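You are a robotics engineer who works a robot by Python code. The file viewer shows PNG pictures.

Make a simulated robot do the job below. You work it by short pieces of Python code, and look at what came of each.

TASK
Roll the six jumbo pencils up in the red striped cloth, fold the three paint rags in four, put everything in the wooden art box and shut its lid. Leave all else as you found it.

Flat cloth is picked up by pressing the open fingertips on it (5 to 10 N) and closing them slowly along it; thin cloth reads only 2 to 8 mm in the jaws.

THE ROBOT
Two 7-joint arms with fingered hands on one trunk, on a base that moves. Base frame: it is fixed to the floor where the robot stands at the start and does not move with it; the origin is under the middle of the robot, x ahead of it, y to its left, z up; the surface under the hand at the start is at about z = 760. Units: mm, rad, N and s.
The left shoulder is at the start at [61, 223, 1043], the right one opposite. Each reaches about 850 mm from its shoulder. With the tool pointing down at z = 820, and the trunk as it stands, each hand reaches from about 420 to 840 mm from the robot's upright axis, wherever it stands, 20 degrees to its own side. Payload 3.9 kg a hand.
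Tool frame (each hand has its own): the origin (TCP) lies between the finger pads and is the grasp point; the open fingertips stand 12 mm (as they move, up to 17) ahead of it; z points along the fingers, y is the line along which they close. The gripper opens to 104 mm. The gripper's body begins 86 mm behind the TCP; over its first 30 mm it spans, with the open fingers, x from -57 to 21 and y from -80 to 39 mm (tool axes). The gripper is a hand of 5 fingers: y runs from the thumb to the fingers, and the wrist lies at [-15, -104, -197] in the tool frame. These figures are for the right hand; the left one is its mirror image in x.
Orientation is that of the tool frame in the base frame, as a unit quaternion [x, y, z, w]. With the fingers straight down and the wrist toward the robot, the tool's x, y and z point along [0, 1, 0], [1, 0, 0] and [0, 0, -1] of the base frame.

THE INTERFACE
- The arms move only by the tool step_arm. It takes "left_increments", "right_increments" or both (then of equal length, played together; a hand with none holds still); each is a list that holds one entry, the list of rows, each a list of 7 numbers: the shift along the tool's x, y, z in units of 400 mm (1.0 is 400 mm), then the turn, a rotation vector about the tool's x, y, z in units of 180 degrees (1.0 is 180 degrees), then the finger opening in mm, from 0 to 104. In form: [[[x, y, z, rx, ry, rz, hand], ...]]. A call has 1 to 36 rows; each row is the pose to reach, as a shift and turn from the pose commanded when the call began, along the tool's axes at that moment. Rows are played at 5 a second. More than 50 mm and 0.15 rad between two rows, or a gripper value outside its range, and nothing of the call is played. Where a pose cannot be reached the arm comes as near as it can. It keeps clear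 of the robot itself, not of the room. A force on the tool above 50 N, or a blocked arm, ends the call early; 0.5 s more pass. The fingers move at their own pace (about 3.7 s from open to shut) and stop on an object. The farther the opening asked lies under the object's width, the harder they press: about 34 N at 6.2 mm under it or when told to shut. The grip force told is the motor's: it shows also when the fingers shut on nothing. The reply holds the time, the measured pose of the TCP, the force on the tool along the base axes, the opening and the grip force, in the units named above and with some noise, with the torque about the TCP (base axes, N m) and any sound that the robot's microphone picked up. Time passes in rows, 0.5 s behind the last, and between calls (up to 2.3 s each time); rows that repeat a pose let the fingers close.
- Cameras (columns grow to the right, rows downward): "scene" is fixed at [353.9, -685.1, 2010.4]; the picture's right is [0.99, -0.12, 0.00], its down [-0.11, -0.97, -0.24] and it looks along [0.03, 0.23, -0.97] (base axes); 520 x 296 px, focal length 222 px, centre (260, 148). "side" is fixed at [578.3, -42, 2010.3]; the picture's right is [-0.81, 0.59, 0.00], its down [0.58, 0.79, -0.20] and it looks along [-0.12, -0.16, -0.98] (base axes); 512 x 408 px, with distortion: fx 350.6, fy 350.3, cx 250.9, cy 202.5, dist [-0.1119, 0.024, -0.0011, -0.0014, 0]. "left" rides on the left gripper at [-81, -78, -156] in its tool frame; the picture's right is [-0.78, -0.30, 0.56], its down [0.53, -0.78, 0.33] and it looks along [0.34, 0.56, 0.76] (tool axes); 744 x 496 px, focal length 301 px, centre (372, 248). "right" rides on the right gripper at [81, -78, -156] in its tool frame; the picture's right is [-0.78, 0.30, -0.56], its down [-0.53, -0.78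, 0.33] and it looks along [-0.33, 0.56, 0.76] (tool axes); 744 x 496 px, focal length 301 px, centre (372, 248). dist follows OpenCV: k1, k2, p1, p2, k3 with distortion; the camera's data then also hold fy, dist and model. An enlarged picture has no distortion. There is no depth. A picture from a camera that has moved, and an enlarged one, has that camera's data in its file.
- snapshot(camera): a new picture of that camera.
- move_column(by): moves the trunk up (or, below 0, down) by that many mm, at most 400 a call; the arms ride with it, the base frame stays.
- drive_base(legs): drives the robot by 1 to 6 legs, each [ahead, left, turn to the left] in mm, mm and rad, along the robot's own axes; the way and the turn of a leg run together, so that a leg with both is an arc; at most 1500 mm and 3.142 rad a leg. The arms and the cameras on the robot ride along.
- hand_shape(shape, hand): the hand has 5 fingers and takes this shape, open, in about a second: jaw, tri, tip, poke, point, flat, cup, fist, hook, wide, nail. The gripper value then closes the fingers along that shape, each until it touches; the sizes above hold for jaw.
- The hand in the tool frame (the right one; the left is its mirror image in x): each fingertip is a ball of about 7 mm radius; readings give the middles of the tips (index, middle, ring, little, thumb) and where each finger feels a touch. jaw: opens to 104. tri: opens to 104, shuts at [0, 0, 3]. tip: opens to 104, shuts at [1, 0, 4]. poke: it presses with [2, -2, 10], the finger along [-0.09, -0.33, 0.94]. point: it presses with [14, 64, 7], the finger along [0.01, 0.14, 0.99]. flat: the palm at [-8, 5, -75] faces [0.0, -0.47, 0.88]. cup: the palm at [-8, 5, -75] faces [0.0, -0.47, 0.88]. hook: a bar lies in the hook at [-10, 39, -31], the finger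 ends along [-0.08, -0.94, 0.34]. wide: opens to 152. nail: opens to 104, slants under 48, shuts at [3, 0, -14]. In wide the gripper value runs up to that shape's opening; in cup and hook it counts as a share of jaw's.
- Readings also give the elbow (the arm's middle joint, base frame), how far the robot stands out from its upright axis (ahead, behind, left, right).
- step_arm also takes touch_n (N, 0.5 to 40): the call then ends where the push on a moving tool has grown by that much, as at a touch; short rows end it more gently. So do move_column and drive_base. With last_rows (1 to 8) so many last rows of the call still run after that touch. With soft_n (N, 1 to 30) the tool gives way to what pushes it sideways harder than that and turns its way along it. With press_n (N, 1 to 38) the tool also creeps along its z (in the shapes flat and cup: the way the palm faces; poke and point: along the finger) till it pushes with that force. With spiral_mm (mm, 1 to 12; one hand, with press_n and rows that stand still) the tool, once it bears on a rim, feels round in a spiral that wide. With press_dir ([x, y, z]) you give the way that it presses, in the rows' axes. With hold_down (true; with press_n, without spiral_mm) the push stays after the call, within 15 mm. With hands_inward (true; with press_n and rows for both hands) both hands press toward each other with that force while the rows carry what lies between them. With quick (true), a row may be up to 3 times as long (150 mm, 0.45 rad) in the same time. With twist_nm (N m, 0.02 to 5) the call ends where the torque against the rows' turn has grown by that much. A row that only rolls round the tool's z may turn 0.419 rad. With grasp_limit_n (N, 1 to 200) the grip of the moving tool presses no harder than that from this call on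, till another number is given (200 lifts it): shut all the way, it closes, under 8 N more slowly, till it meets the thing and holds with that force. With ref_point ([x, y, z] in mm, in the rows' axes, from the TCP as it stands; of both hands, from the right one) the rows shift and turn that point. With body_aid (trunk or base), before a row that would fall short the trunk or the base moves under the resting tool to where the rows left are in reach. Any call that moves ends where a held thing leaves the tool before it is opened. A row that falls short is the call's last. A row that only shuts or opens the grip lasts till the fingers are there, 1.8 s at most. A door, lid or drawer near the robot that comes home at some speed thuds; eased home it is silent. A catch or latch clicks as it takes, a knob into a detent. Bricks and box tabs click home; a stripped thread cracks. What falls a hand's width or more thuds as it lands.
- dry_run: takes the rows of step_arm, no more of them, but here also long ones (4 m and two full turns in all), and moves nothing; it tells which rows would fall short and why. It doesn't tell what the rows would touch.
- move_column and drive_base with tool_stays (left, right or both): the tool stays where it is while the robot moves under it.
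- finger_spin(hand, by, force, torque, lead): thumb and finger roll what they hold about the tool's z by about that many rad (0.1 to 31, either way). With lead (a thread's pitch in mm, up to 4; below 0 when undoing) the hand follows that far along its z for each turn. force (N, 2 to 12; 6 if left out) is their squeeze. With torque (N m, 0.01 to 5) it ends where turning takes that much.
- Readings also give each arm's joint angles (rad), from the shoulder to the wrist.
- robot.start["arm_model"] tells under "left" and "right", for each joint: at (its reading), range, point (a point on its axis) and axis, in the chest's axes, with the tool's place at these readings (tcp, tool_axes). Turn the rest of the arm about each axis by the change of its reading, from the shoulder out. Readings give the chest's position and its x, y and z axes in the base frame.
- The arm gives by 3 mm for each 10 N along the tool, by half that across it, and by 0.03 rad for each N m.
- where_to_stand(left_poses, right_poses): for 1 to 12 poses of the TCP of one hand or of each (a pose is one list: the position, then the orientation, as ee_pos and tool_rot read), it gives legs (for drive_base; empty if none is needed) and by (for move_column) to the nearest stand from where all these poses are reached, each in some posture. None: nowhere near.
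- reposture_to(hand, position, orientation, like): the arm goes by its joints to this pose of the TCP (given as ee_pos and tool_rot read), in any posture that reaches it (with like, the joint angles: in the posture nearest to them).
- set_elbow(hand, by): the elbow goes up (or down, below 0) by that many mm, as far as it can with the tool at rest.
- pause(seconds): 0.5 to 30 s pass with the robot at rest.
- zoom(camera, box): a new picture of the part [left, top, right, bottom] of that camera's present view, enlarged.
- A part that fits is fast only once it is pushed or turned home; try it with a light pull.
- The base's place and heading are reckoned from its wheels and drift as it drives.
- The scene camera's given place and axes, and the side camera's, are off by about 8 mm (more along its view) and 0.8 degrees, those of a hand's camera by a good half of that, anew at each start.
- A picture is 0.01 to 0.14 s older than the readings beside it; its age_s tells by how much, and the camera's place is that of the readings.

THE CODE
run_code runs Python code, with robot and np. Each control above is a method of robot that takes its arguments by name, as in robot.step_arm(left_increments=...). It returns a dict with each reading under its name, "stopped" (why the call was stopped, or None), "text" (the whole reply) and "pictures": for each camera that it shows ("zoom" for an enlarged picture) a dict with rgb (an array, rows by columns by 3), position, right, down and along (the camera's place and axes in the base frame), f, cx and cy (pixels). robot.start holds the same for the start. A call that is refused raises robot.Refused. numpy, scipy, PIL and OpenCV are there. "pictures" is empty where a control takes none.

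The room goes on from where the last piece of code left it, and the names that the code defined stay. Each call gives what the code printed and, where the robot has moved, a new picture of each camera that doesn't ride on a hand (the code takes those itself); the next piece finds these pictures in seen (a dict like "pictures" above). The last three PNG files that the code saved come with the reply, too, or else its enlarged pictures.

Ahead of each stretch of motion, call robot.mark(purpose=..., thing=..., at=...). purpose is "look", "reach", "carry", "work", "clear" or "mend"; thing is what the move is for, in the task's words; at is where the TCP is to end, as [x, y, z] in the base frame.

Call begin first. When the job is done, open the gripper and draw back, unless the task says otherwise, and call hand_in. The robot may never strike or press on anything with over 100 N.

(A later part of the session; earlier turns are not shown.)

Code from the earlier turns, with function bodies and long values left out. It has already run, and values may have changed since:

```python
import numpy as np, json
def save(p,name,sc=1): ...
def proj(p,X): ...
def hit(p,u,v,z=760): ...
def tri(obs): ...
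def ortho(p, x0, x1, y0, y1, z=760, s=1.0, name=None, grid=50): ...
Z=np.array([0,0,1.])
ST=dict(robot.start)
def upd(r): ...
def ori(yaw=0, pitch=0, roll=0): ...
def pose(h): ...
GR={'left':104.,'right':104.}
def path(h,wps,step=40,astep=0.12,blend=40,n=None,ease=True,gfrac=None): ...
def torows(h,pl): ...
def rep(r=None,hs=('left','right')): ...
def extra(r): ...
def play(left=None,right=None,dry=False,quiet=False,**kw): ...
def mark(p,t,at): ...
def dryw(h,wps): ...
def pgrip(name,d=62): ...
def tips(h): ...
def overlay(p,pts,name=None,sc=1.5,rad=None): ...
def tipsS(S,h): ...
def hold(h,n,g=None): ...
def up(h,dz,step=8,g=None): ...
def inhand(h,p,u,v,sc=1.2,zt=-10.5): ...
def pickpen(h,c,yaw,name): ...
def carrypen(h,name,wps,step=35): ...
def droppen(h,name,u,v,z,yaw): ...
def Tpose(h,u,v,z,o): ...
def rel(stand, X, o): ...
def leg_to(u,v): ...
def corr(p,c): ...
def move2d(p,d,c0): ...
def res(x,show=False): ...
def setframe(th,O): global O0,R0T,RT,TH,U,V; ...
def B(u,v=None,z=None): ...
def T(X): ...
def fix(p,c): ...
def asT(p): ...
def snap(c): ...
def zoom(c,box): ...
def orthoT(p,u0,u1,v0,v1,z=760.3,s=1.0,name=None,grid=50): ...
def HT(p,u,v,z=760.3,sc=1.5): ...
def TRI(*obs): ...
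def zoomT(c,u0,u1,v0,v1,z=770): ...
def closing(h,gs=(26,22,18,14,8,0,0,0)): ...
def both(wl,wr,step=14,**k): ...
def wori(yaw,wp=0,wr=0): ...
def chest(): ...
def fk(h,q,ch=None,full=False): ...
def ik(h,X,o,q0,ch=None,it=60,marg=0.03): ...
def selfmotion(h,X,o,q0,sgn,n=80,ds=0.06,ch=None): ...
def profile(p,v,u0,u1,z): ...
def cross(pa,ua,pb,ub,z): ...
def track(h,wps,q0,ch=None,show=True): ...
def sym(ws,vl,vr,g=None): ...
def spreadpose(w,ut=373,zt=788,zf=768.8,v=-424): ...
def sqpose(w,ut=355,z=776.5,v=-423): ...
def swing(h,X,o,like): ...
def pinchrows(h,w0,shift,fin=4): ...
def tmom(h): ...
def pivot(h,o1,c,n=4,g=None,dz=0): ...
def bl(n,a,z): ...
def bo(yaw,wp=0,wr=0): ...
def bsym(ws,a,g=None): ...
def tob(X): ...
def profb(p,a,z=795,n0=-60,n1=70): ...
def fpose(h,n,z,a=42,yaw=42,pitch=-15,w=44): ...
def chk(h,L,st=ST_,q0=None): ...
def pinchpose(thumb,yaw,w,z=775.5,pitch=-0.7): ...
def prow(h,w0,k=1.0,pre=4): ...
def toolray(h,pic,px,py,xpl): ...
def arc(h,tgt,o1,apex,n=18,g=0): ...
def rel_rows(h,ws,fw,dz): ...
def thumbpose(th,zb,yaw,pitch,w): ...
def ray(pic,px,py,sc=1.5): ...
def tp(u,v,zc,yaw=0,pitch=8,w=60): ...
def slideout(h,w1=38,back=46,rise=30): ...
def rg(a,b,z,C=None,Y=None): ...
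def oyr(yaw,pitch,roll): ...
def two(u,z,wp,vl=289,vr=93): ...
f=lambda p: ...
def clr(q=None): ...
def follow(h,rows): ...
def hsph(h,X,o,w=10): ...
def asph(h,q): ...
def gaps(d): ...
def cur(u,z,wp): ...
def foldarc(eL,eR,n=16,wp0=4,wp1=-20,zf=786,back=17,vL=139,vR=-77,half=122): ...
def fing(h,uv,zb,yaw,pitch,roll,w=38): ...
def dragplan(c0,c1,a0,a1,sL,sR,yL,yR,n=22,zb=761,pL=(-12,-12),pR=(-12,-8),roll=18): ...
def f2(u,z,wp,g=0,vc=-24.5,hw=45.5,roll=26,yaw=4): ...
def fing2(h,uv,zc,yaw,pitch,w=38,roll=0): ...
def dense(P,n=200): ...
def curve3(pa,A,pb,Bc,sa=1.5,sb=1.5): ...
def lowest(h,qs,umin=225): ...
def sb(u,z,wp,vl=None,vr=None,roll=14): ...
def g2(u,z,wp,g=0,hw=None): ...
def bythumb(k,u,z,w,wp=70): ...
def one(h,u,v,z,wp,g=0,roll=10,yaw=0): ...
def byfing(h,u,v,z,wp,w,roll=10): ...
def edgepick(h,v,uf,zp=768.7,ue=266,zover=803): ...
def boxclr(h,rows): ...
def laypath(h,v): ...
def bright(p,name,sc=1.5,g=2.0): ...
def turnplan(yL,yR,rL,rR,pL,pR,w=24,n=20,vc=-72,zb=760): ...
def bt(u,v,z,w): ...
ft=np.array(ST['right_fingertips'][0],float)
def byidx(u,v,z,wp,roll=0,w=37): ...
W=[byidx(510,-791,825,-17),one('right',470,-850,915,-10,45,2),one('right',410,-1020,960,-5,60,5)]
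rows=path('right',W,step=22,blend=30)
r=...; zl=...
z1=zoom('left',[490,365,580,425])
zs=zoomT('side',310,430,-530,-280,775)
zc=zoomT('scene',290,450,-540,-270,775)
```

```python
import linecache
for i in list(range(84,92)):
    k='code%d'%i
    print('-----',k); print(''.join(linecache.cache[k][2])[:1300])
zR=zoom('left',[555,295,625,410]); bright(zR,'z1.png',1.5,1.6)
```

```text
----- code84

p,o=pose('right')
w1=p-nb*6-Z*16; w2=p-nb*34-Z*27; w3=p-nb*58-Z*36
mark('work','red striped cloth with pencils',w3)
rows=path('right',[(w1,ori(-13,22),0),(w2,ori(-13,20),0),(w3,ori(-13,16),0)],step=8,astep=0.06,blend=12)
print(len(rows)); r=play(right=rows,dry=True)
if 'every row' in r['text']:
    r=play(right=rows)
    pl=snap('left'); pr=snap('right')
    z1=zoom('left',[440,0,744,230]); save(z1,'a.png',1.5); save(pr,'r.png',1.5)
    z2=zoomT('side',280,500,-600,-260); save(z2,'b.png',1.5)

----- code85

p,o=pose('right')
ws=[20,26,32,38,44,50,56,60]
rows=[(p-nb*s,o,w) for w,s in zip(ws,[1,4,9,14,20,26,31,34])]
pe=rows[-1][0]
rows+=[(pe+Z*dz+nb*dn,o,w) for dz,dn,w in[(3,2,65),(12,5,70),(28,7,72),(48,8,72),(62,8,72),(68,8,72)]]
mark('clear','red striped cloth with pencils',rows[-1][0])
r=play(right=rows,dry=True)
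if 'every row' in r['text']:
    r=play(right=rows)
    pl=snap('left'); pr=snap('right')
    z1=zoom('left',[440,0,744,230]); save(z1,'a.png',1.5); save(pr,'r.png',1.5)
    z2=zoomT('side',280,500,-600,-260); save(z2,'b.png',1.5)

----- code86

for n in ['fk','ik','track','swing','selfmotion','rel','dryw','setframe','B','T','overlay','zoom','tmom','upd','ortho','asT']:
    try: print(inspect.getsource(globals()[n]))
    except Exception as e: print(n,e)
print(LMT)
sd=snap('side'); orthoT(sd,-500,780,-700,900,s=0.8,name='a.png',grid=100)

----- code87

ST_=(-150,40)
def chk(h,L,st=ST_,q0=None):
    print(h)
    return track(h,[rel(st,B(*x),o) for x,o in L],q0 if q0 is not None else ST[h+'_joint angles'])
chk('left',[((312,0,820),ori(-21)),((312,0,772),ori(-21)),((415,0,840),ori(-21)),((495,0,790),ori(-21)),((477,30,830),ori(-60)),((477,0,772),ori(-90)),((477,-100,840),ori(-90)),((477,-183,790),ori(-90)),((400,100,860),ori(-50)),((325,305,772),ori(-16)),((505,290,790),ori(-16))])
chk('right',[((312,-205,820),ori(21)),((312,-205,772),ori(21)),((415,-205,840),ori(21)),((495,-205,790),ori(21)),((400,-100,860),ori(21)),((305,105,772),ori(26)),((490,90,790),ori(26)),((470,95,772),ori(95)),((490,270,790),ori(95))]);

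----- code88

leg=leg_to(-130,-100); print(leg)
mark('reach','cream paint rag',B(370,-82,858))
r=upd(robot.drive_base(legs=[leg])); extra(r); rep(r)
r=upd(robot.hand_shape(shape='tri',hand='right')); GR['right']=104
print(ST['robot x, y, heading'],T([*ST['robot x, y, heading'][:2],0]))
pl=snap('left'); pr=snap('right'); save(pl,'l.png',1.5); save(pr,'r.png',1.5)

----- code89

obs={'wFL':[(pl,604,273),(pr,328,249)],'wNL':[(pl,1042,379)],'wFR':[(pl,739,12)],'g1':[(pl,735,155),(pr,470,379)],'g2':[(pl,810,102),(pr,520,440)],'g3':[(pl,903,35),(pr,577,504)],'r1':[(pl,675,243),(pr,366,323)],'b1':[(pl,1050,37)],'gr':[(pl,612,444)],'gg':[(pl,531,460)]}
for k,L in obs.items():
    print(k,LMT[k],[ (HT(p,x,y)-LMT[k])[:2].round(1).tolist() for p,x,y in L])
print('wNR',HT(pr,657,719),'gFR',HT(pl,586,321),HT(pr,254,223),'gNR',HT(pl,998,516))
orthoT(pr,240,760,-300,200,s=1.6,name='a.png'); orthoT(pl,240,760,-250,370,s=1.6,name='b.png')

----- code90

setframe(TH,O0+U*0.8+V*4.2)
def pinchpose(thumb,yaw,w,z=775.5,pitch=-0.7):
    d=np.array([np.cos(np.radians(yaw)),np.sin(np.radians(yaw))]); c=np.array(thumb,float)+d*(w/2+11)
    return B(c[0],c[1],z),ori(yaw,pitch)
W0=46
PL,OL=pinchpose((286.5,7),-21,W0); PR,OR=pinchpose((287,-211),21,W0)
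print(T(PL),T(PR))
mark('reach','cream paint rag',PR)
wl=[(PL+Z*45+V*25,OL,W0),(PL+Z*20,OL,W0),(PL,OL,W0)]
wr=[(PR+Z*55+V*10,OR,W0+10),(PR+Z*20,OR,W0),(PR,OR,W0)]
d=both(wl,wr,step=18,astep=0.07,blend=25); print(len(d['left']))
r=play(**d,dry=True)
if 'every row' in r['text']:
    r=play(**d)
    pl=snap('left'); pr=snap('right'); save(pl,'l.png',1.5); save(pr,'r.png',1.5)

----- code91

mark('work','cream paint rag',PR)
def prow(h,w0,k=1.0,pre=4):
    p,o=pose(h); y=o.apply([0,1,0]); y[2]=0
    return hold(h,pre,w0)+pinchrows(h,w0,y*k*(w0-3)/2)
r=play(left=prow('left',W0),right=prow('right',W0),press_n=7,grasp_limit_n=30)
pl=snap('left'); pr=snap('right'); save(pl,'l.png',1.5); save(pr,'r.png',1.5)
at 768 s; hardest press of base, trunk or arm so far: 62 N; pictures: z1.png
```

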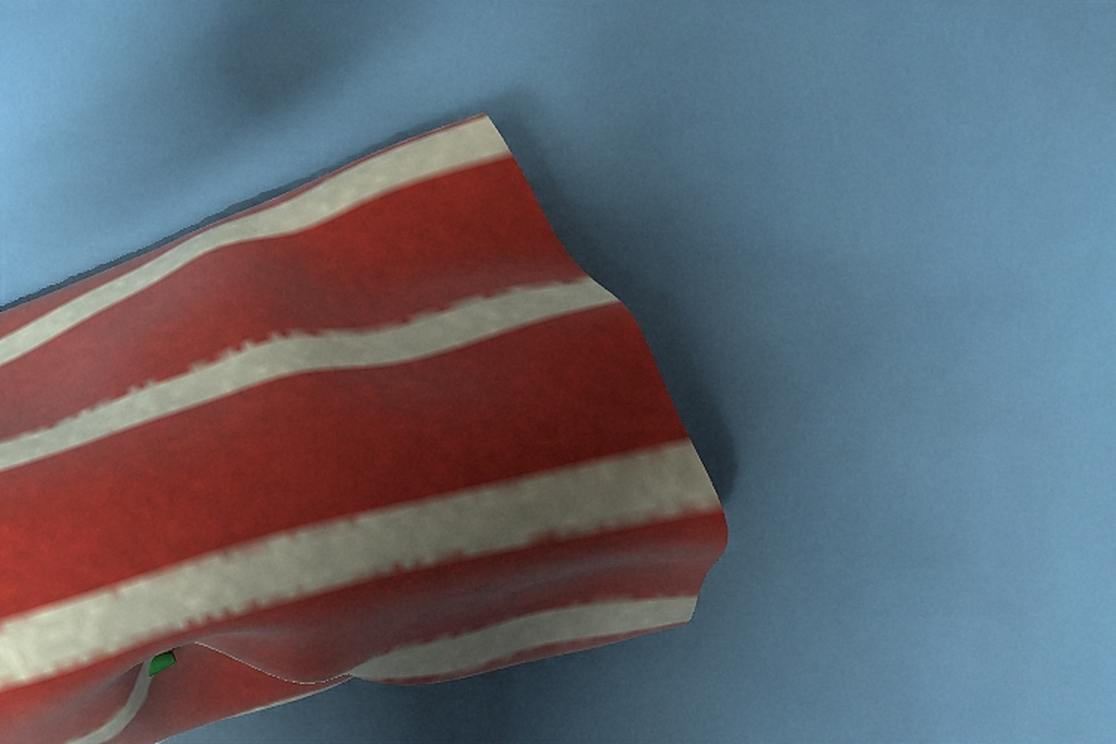

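```python
mark('reach','pencils rolled in the red striped cloth',B(363,-413,815))
r=upd(robot.hand_shape(shape='jaw',hand='left')); GR['left']=104
oR=ori(-7,0,0)
rows=path('left',[(B(368,-413,865),oR,94),(B(363,-413,815),oR,84)],step=18,blend=25)
r=play(left=rows,dry=True)
if 'every row' in r['text']:
    r=play(left=rows)
    pl2=snap('left'); bright(pl2,'l.png',1.5,1.2)
    zs=zoomT('side',300,440,-540,-280,775); bright(zs,'zs.png',1.5,1.3)
    zc=zoomT('scene',290,450,-540,-270,775); bright(zc,'zc.png',1.5,1.3)
    print([T(t) for t in tips('left')])
```

```text
DRY every row is in reach
left fingertips at the last pose, as now bent (base frame): [[354.0, -480.0, 812.0], [360.0, -464.0, 811.0], [359.0, -447.0, 814.0], [363.0, -430.0, 832.0], [243.0, -444.0, 813.0]]
  | left joints allow a turn about the tool's z of: [3.491, -2.269] / hardest press of base, trunk or arm so far: 62 N / stops so far: 1
left T [ 363.  -412.   815.7] F [ 0.2  0.4 -0.8] w 82.7 gf 0.0 q [0.81, 1.19, -0.58, 2.12, 0.98, -1.27, 0.63]
[array([ 410.8, -424.6,  811. ]), array([ 412.7, -406.8,  811.6]), array([ 415.7, -391. ,  815.5]), array([ 415.2, -375.7,  829.2]), array([ 313.1, -405.8,  813.3])]
at 772 s; hardest press of base, trunk or arm so far: 62 N; pictures: scene, side, l.png, zs.png, zc.png
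```

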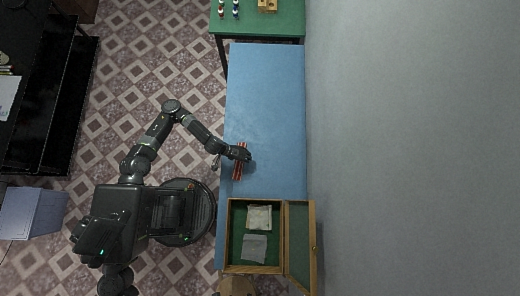

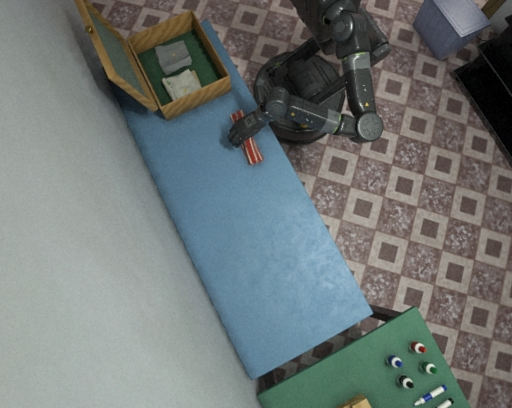

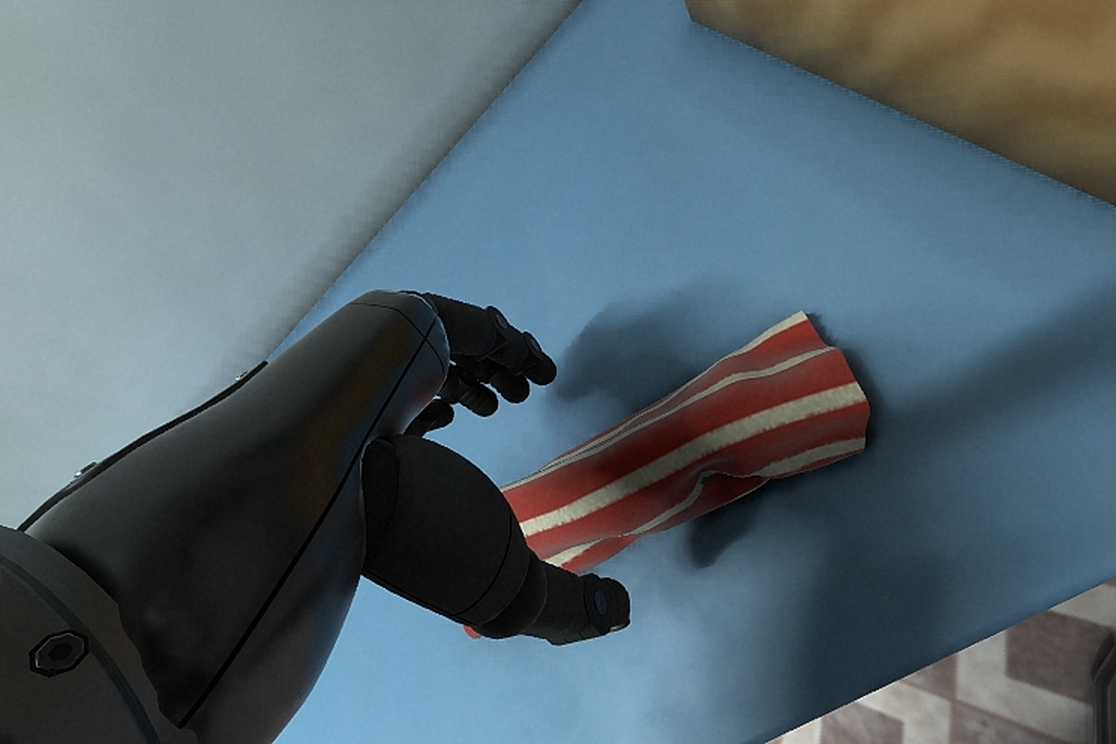

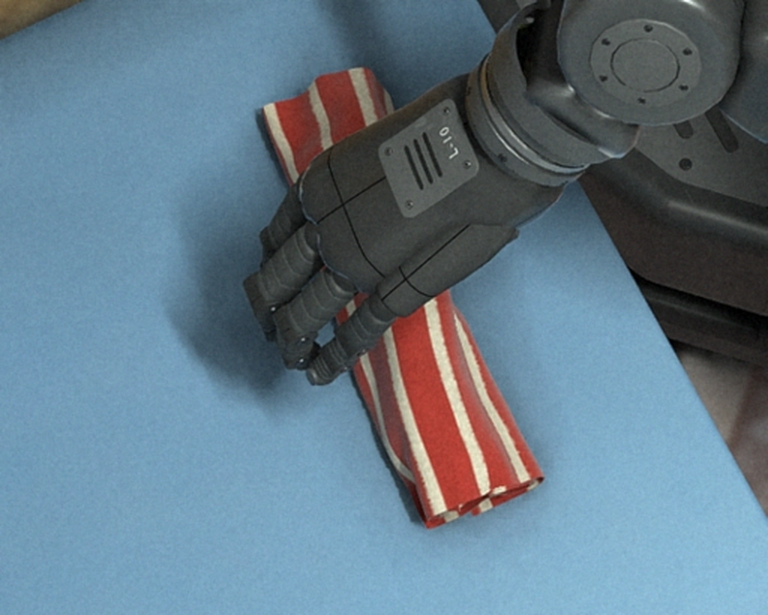

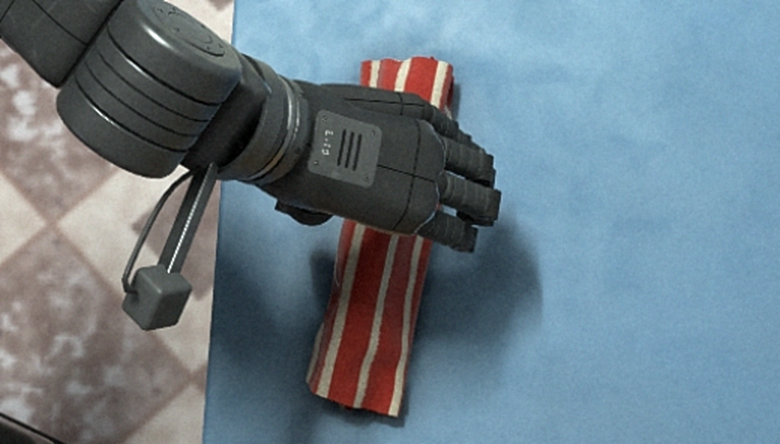

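```python
print(HT(zl,350,323,775),HT(zl,240,372,775),HT(zl,490,513,768),HT(zl,370,562,768),HT(pl2,635,540,765))
X=B(362,-413,773.5)
rows=[(B(362,-413,z),oR,g) for z,g in[(806,80),(796,76),(786,73),(778,72),(773.5,72)]]
mark('reach','pencils rolled in the red striped cloth',X)
r=play(left=rows,quiet=True); rep(r,('left',))
if not r.get('stopped'):
    r=play(left=hold('left',2),press_n=5,quiet=True); rep(r,('left',))
    p,_=pose('left')
    r=play(left=[(p,oR,g) for g in(66,60,54,48,42,0,0,0)],press_n=7,grasp_limit_n=6)
    print(ST['left_fingertips'])
    pl2=snap('left'); bright(pl2,'l.png',1.5,1.3)
    zs=zoomT('side',300,440,-540,-280,775); bright(zs,'zs.png',1.5,1.3)
    zc=zoomT('scene',290,450,-540,-270,775); bright(zc,'zc.png',1.5,1.3)
```

```text
[ 393.4 -395.2  775. ] [ 397.  -357.3  775. ] [ 337.8 -403.6  768. ] [ 340.  -367.3  768. ] [ 337.5 -407.5  765. ]
left T [ 362.7 -413.5  772.8] F [ 0.  -0.2 -0.4] w 73.7 gf 0.1 q [0.72, 1.18, -0.61, 2.09, 0.88, -1.18, 0.65]
left T [ 363.2 -413.5  771.5] F [-0.1  0.   5. ] w 73.5 gf 0.0 q [0.71, 1.18, -0.61, 2.09, 0.88, -1.17, 0.65]
  | left_touch: [[-9.2, 26.9, 9.8], -, -, -, [-4.6, -29.1, 10.8]] / left joints allow a turn about the tool's z of: [3.491, -2.269] / hardest press of base, trunk or arm so far: 62 N / stops so far: 1
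left T [ 363.2 -414.   771.5] F [ 2.3 -0.6  7.8] w 40.3 gf 6.3 q [0.71, 1.18, -0.61, 2.09, 0.89, -1.16, 0.64]
[[-4.9, 27.1, 2.9], [10.3, 26.5, 2.7], [26.6, 23.1, 1.3], [42.8, 23.7, -12.0], [-0.4, -26.4, 2.0]]
at 778 s; hardest press of base, trunk or arm so far: 62 N; pictures: scene, side, l.png, zs.png, zc.png
```

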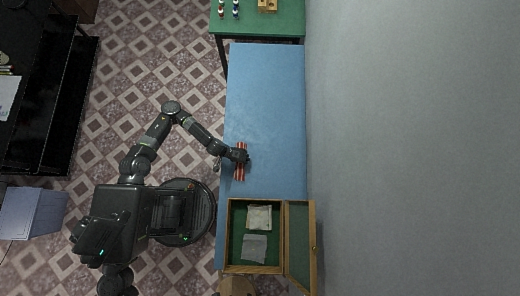

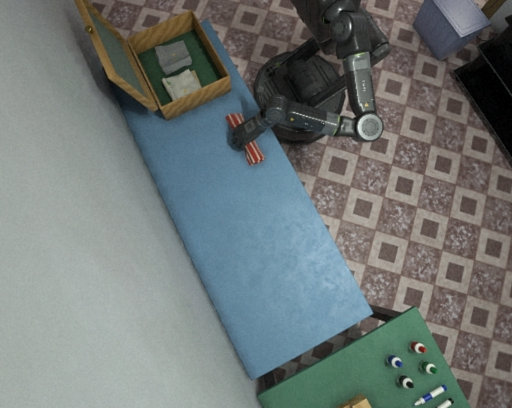

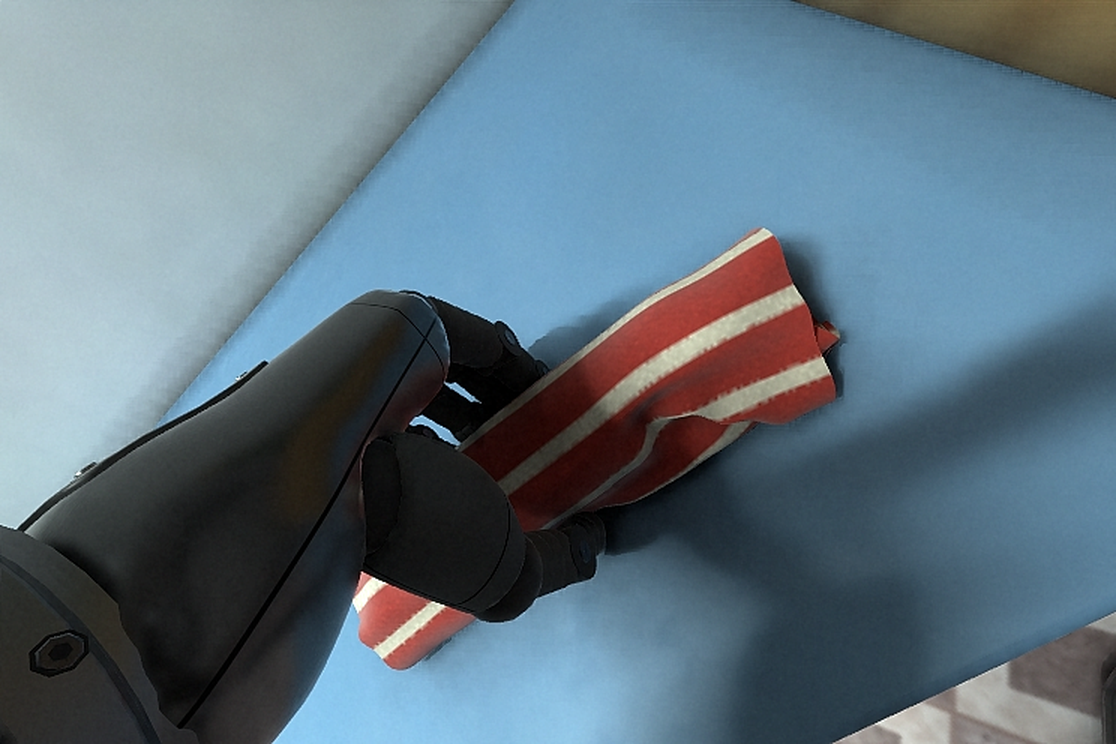

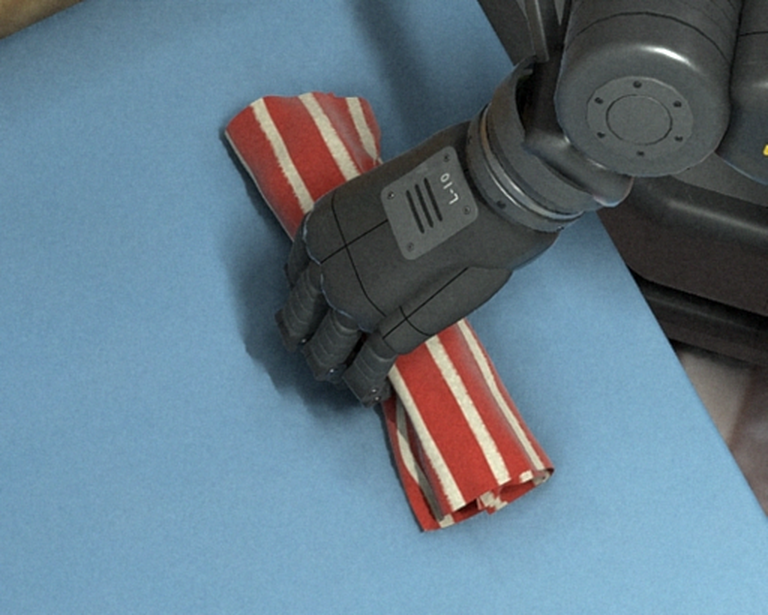

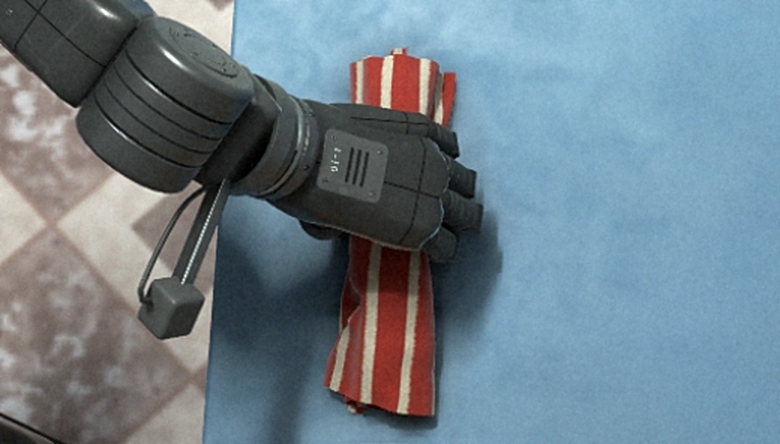

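```python
p,o=pose('left')
mark('carry','pencils rolled in the red striped cloth',p+Z*26)
rows=[(p+Z*d,o,0) for d in (2,5,9,14,20,26)]
r=play(left=rows)
print(ST['left_fingertips'])
pl2=snap('left'); bright(pl2,'l.png',1.5,1.3)
zs=zoomT('side',300,440,-540,-280,790); bright(zs,'zs.png',1.5,1.3)
zc=zoomT('scene',290,450,-540,-270,790); bright(zc,'zc.png',1.5,1.3)
```

```text
| left_touch: [-, -, [27.0, 14.0, 1.1], -, [-0.2, -20.2, 2.9]] / left joints allow a turn about the tool's z of: [3.491, -2.269] / hardest press of base, trunk or arm so far: 62 N / stops so far: 1
left T [ 362.4 -413.2  793.4] F [-0.3 -0.2 -1.5] w 33.4 gf 6.2 q [0.75, 1.19, -0.59, 2.11, 0.94, -1.21, 0.63]
[[-5.4, 23.7, 3.9], [10.6, 22.5, 4.2], [28.1, 19.9, -0.5], [43.1, 20.0, -11.4], [0.0, -25.4, 2.9]]
at 781 s; hardest press of base, trunk or arm so far: 62 N; pictures: scene, side, l.png, zs.png, zc.png
```

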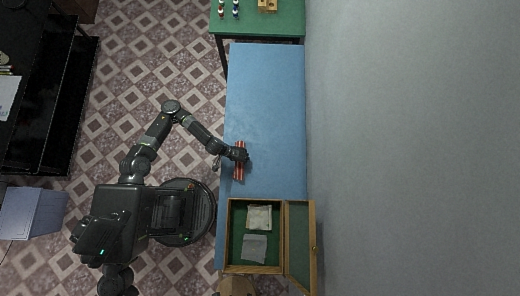

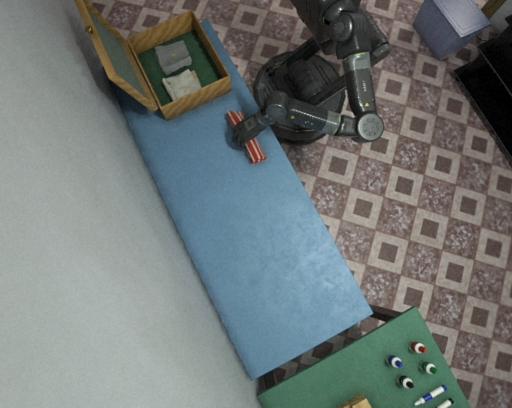

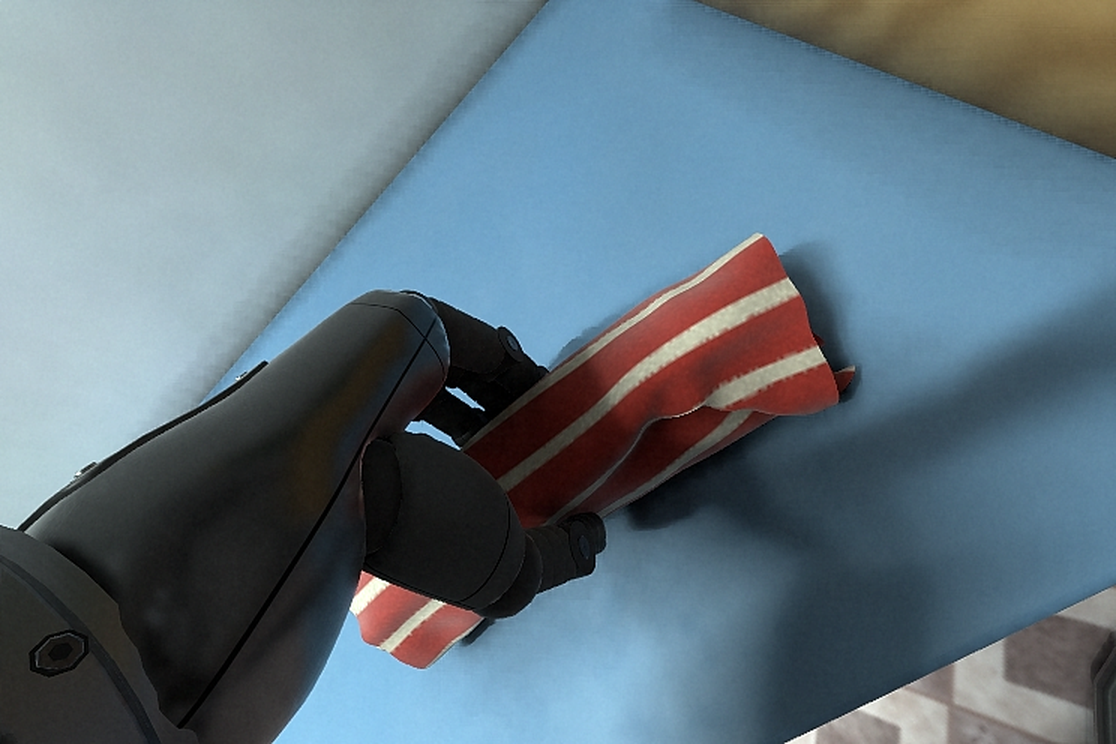

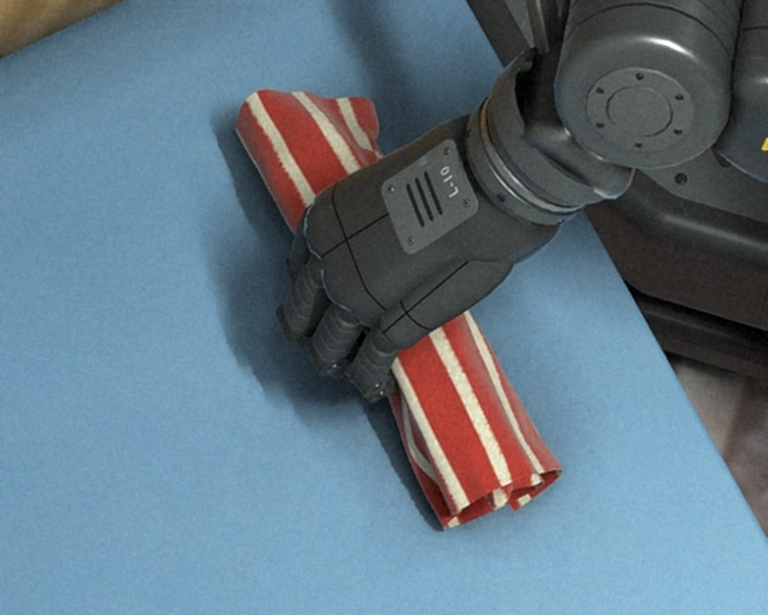

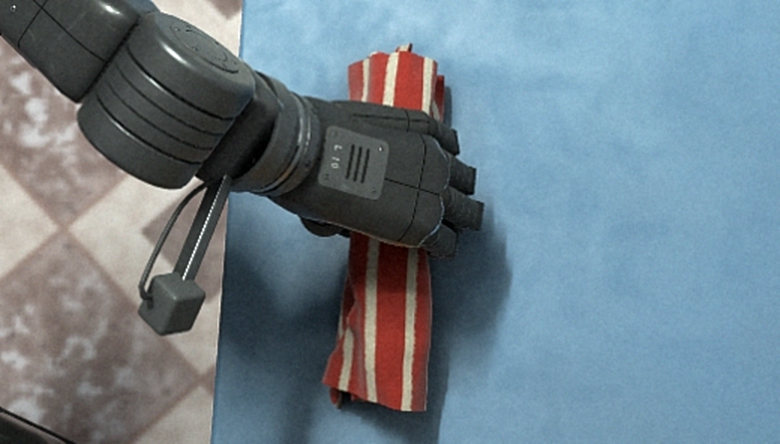

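```python
W=[(B(366,-418,835),ori(-6,-3,0),0),(B(376,-432,880),ori(-5,-7,0),0)]
rows=path('left',W,step=11,blend=20)
r=play(left=rows,dry=True)
if 'every row' in r['text']:
    mark('carry','pencils rolled in the red striped cloth',W[-1][0])
    r=play(left=rows)
    print(ST['left_fingertips'])
    pl2=snap('left'); bright(pl2,'l.png',1.5,1.3)
    zs=zoomT('side',300,450,-560,-300,870); bright(zs,'zs.png',1.5,1.3)
    zc=zoomT('scene',290,460,-580,-290,860); bright(zc,'zc.png',1.5,1.3)
```

```text
DRY every row is in reach
left fingertips at the last pose, as now bent (base frame): [[323.0, -489.0, 874.0], [327.0, -473.0, 874.0], [334.0, -458.0, 878.0], [334.0, -442.0, 890.0], [297.0, -479.0, 879.0]]
  | left joints allow a turn about the tool's z of: [3.316, -2.618] / hardest press of base, trunk or arm so far: 62 N / stops so far: 1
left T [ 376.7 -432.9  880. ] F [ 0.  -0.4 -1.7] w 16.2 gf 6.3 q [1.11, 1.0, -0.61, 2.01, 1.08, -1.66, 0.62]
[[-5.8, 13.9, 2.9], [10.7, 14.0, 3.4], [29.1, 17.7, -0.4], [43.4, 10.5, -11.3], [-1.4, -14.3, 3.0]]
at 787 s; hardest press of base, trunk or arm so far: 62 N; pictures: scene, side, l.png, zs.png, zc.png
```

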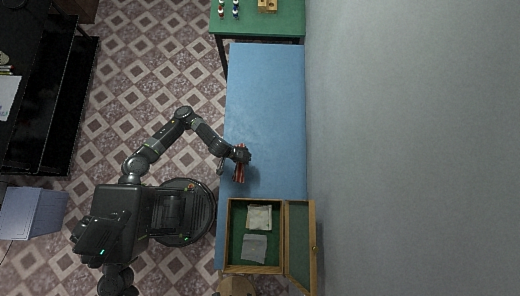

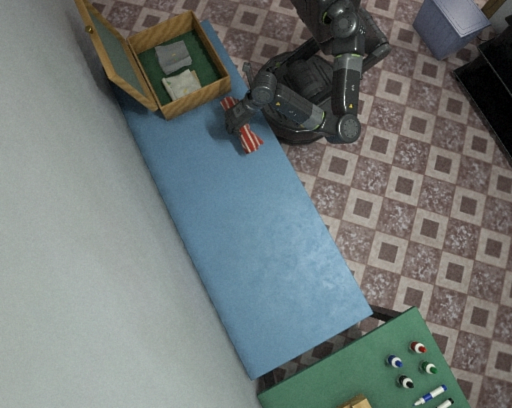

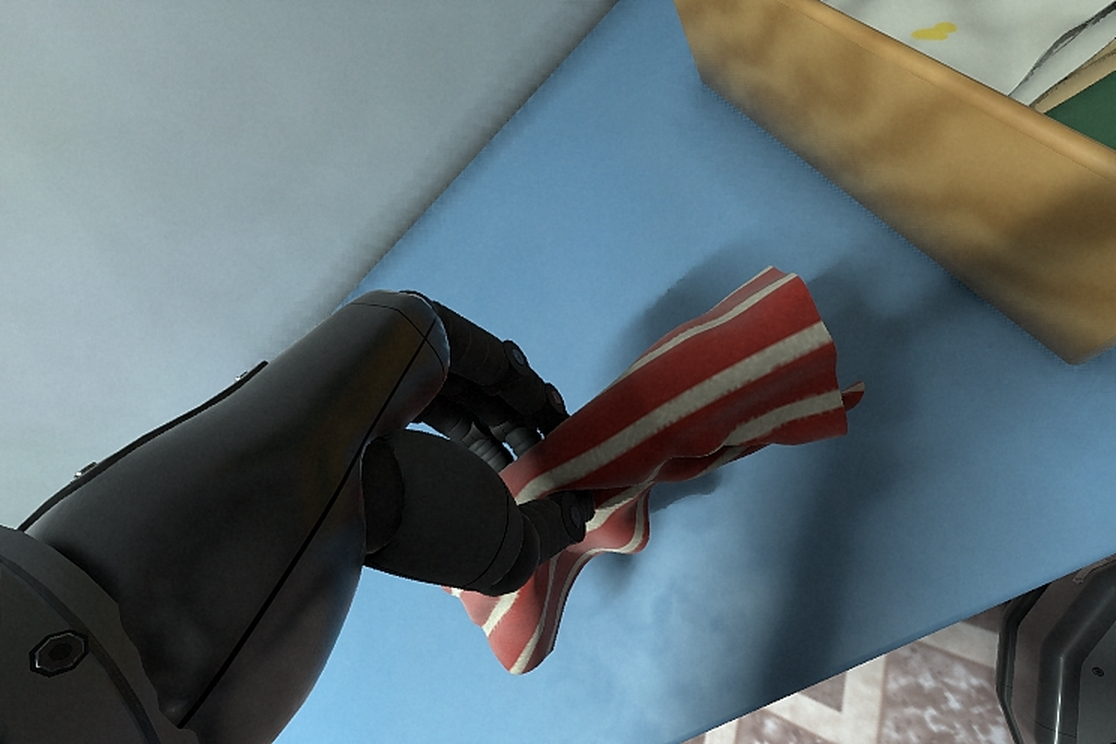

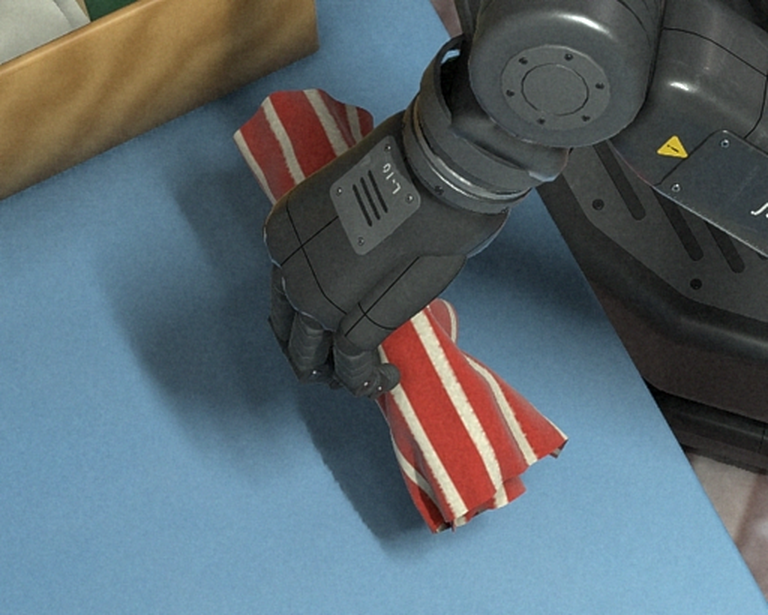

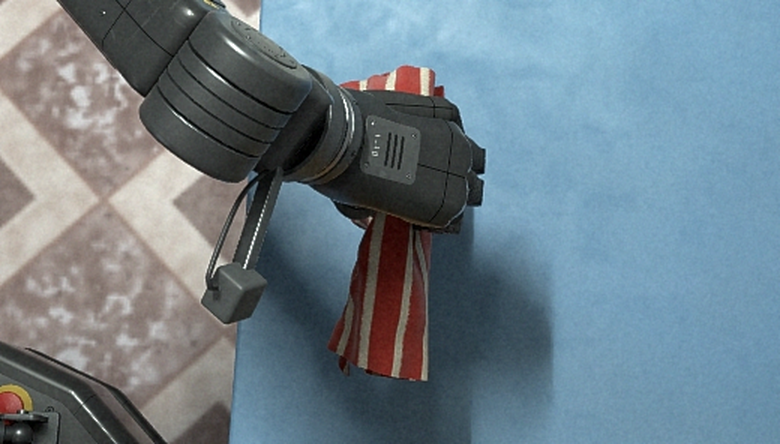

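```python
print('tail bulge',TRI((pl2,648,535,1.5),(zs,452,303,1.5)))
print('tail right corner',TRI((pl2,862,386,1.5),(zc,348,372,1.5)))
print('left near corner',TRI((pl2,522,674,1.5),(zs,566,440,1.5)))
print('right near corner',TRI((pl2,846,434,1.5),(zs,372,118,1.5)),TRI((pl2,846,434,1.5),(zc,329,348,1.5)))
print('right far corner',TRI((pl2,772,266,1.5),(zs,234,138,1.5)),TRI((pl2,772,266,1.5),(zc,428,380,1.5)))
print('left far',HT(zs,435,532,870),HT(zc,435,70,870))
z1=zoom('left',[280,160,600,470]); bright(z1,'z1.png',1.5,1.7)
pr=snap('right'); bright(pr,'r.png',1.5,1.4)
```

```text
tail bulge (array([ 342. , -433.3,  830.1]), [2.798874826430757, 2.798874826430784])
tail right corner (array([ 345.6, -536.8,  857.5]), [0.39668187659738147, 0.3966818765972846])
left near corner (array([ 322.7, -344.8,  832.2]), [1.7705198537009963, 1.7705198537009499])
right near corner (array([ 334.9, -523.1,  856. ]), [0.5816078120600776, 0.581607812060025]) (array([ 334.2, -522.5,  868.4]), [0.012072674762240046, 0.012072674762167572])
right far corner (array([ 398.2, -542.3,  861.5]), [0.945223678858844, 0.945223678858835]) (array([ 397.6, -541.8,  865. ]), [0.7743983585789432, 0.7743983585789492])
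left far [ 406.  -321.4  870. ] [ 395.3 -337.8  870. ]
at 790 s; hardest press of base, trunk or arm so far: 62 N; pictures: z1.png, r.png
```

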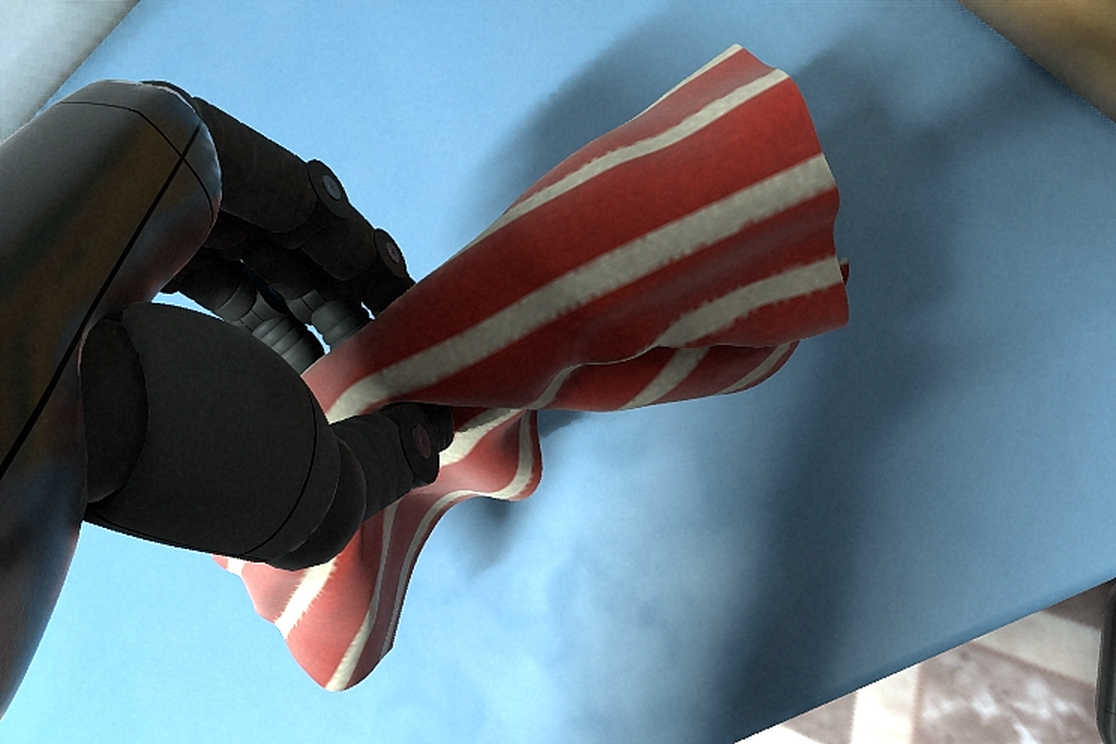

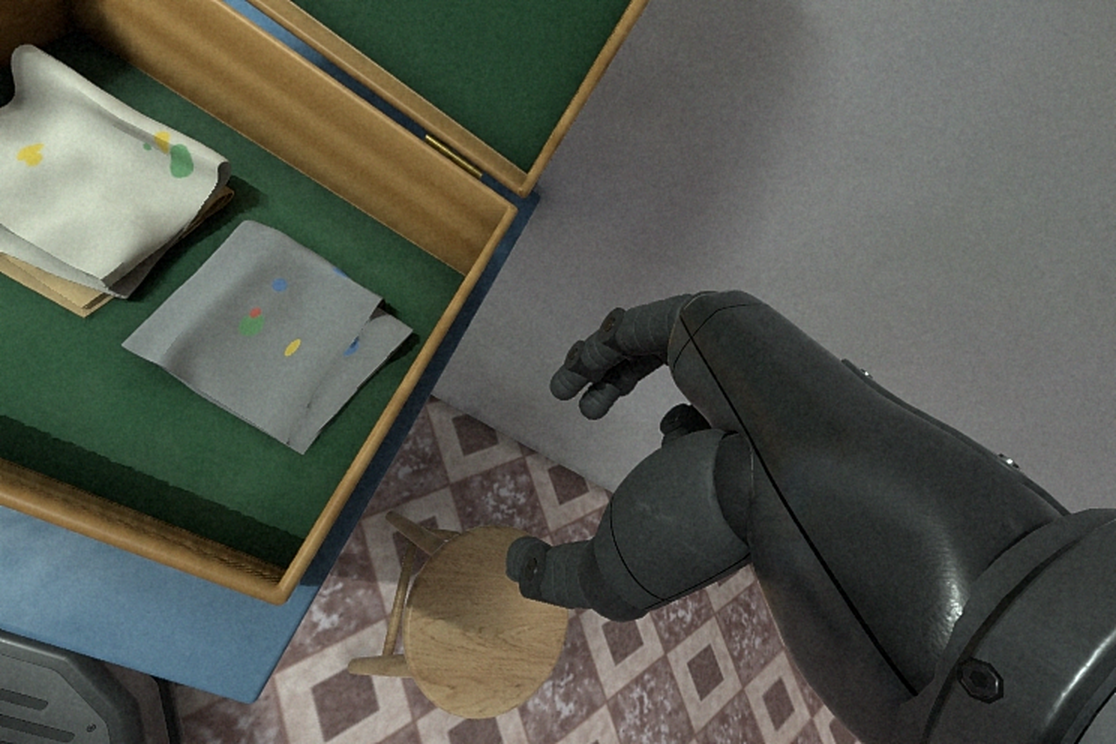

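```python
W=[(B(388,-462,950),ori(-3,-8,0),0),(B(425,-690,962),ori(1,-8,0),0),(B(446,-782,945),ori(2,-8,0),0),(B(448,-782,872),ori(2,-8,0),0)]
rows=path('left',W,step=20,blend=45)
d=dict(left=rows,right=hold('right',len(rows)))
print(len(rows),gaps(d),boxclr('left',rows))
r=play(left=rows,dry=True)
if 'every row' in r['text'] and min(gaps(d))>15:
    mark('carry','pencils rolled in the red striped cloth',W[-1][0])
    r=play(left=rows)
    print(ST['left_fingertips'])
    pl2=snap('left'); bright(pl2,'l.png',1.5,1.4)
    pr=snap('right'); bright(pr,'r.png',1.5,1.4)
    zs=zoomT('side',320,600,-950,-620,820); bright(zs,'zs.png',1.5,1.3)
```

```text
26 [394, 383, 373, 361, 346, 329, 310, 290, 271, 251, 232, 213, 193, 174, 155, 136, 118, 100, 83, 68, 58, 54, 58, 68, 77, 82] [165, 160, 157, 153, 145, 133, 119, 105, 92, 82, 75, 71, 71, 74, 80, 88, 98, 109, 121, 122, 119, 114, 109, 100, 93, 90]
DRY every row is in reach
left fingertips at the last pose, as now bent (base frame): [[342.0, -844.0, 865.0], [344.0, -827.0, 865.0], [351.0, -811.0, 868.0], [347.0, -795.0, 881.0], [316.0, -836.0, 871.0]]
  | left joints allow a turn about the tool's z of: [2.094, -1.222] / hardest press of base, trunk or arm so far: 62 N / stops so far: 1
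left T [ 447.2 -781.9  870.6] F [ 0.2  0.  -1.3] w 14.7 gf 6.4 q [1.7, 0.1, -1.39, 1.4, 1.01, -1.6, 1.27]
[[-6.4, 14.1, 4.2], [10.7, 14.0, 3.4], [29.1, 17.7, -0.4], [43.1, 10.2, -12.0], [-1.4, -14.3, 3.0]]
at 800 s; hardest press of base, trunk or arm so far: 62 N; pictures: scene, side, l.png, r.png, zs.png
```

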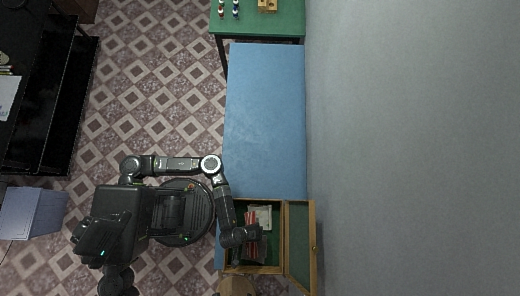

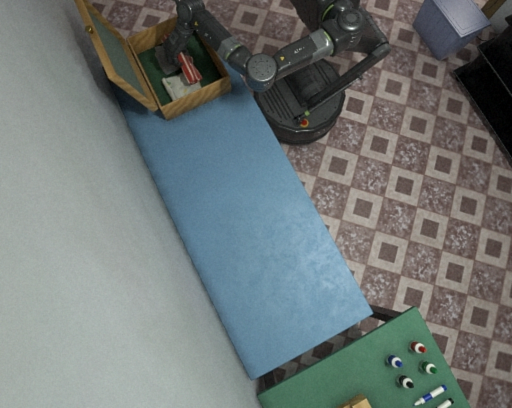

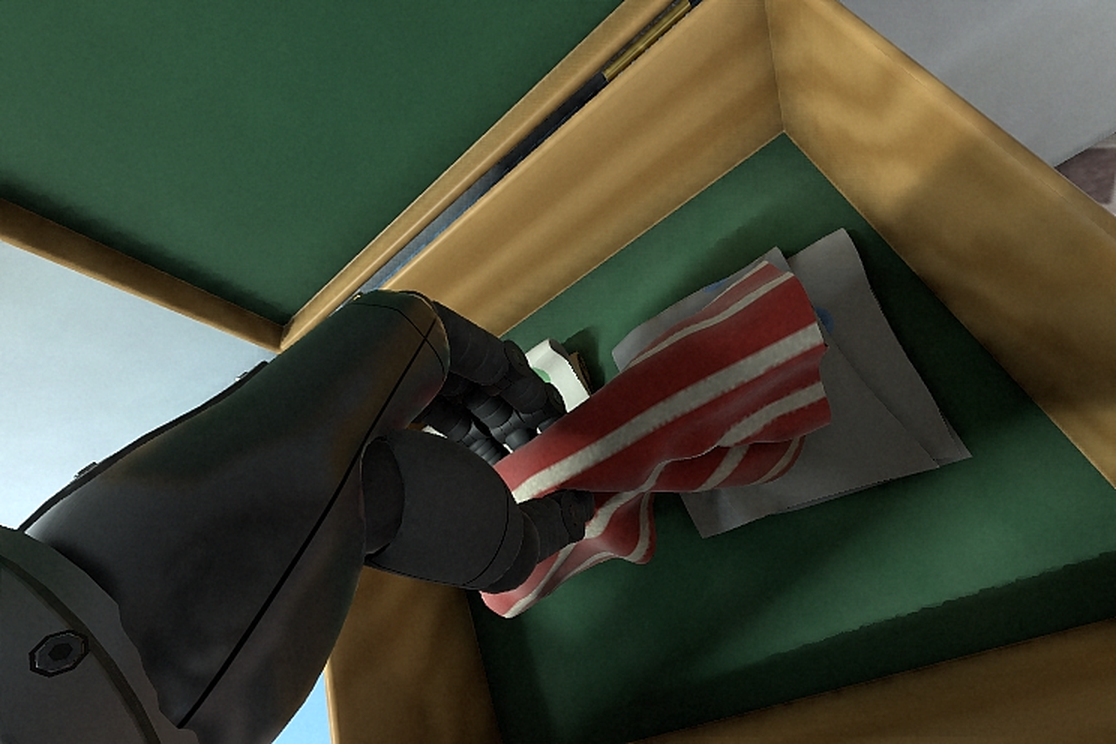

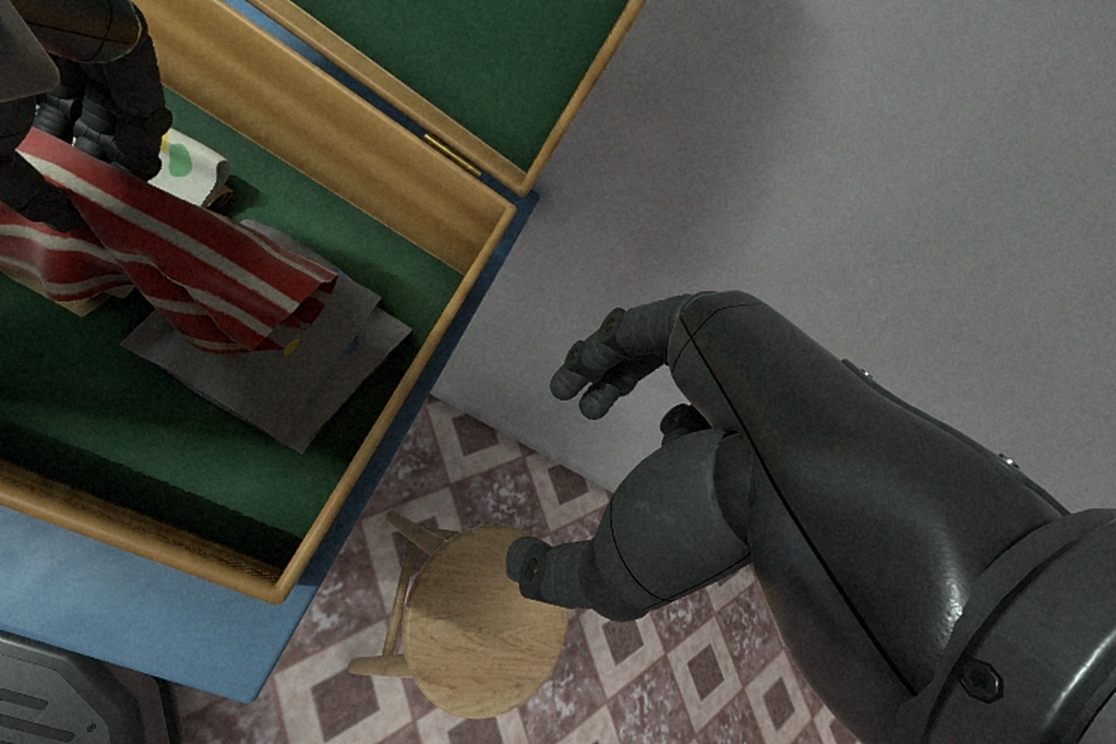

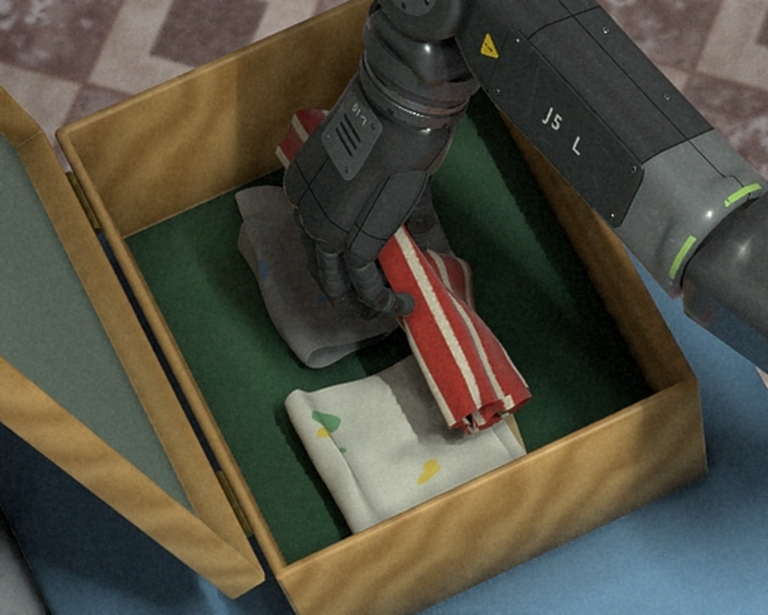

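```python
print('bulge',TRI((pl2,648,563,1.5),(pr,60,303,1.5)))
print('right tail',TRI((pl2,778,479,1.5),(pr,215,352,1.5)))
print('right near',TRI((pl2,830,424,1.5),(pr,268,338,1.5)))
print('right far',TRI((pl2,765,261,1.5),(pr,337,275,1.5)))
print('left near',TRI((pl2,508,618,1.5),(zs,530,395,1.5)))
print('left far',HT(zs,450,428,855))
z1=zoom('right',[0,70,260,260]); bright(z1,'z1.png',1.5,2.2)
z2=zoomT('side',390,480,-720,-650,850); bright(z2,'z2.png',1.5,1.4)
z3=zoomT('scene',340,520,-930,-640,840); bright(z3,'z3.png',1.5,1.5)
```

```text
bulge (array([ 404.3, -782.1,  820.2]), [0.8540319107618654, 0.8540319107617954])
right tail (array([ 416.6, -849.4,  815.2]), [2.9437639693248103, 2.9437639693247064])
right near (array([ 425. , -876.3,  854.6]), [4.952684821547407, 4.952684821547428])
right far (array([ 481. , -886.6,  859.8]), [0.3481897075946453, 0.34818970759452106])
left near (array([ 405.3, -691.3,  811.7]), [0.14738418562451913, 0.1473841856245325])
left far [ 464.1 -667.6  855. ]
at 802 s; hardest press of base, trunk or arm so far: 62 N; pictures: z1.png, z2.png, z3.png
```

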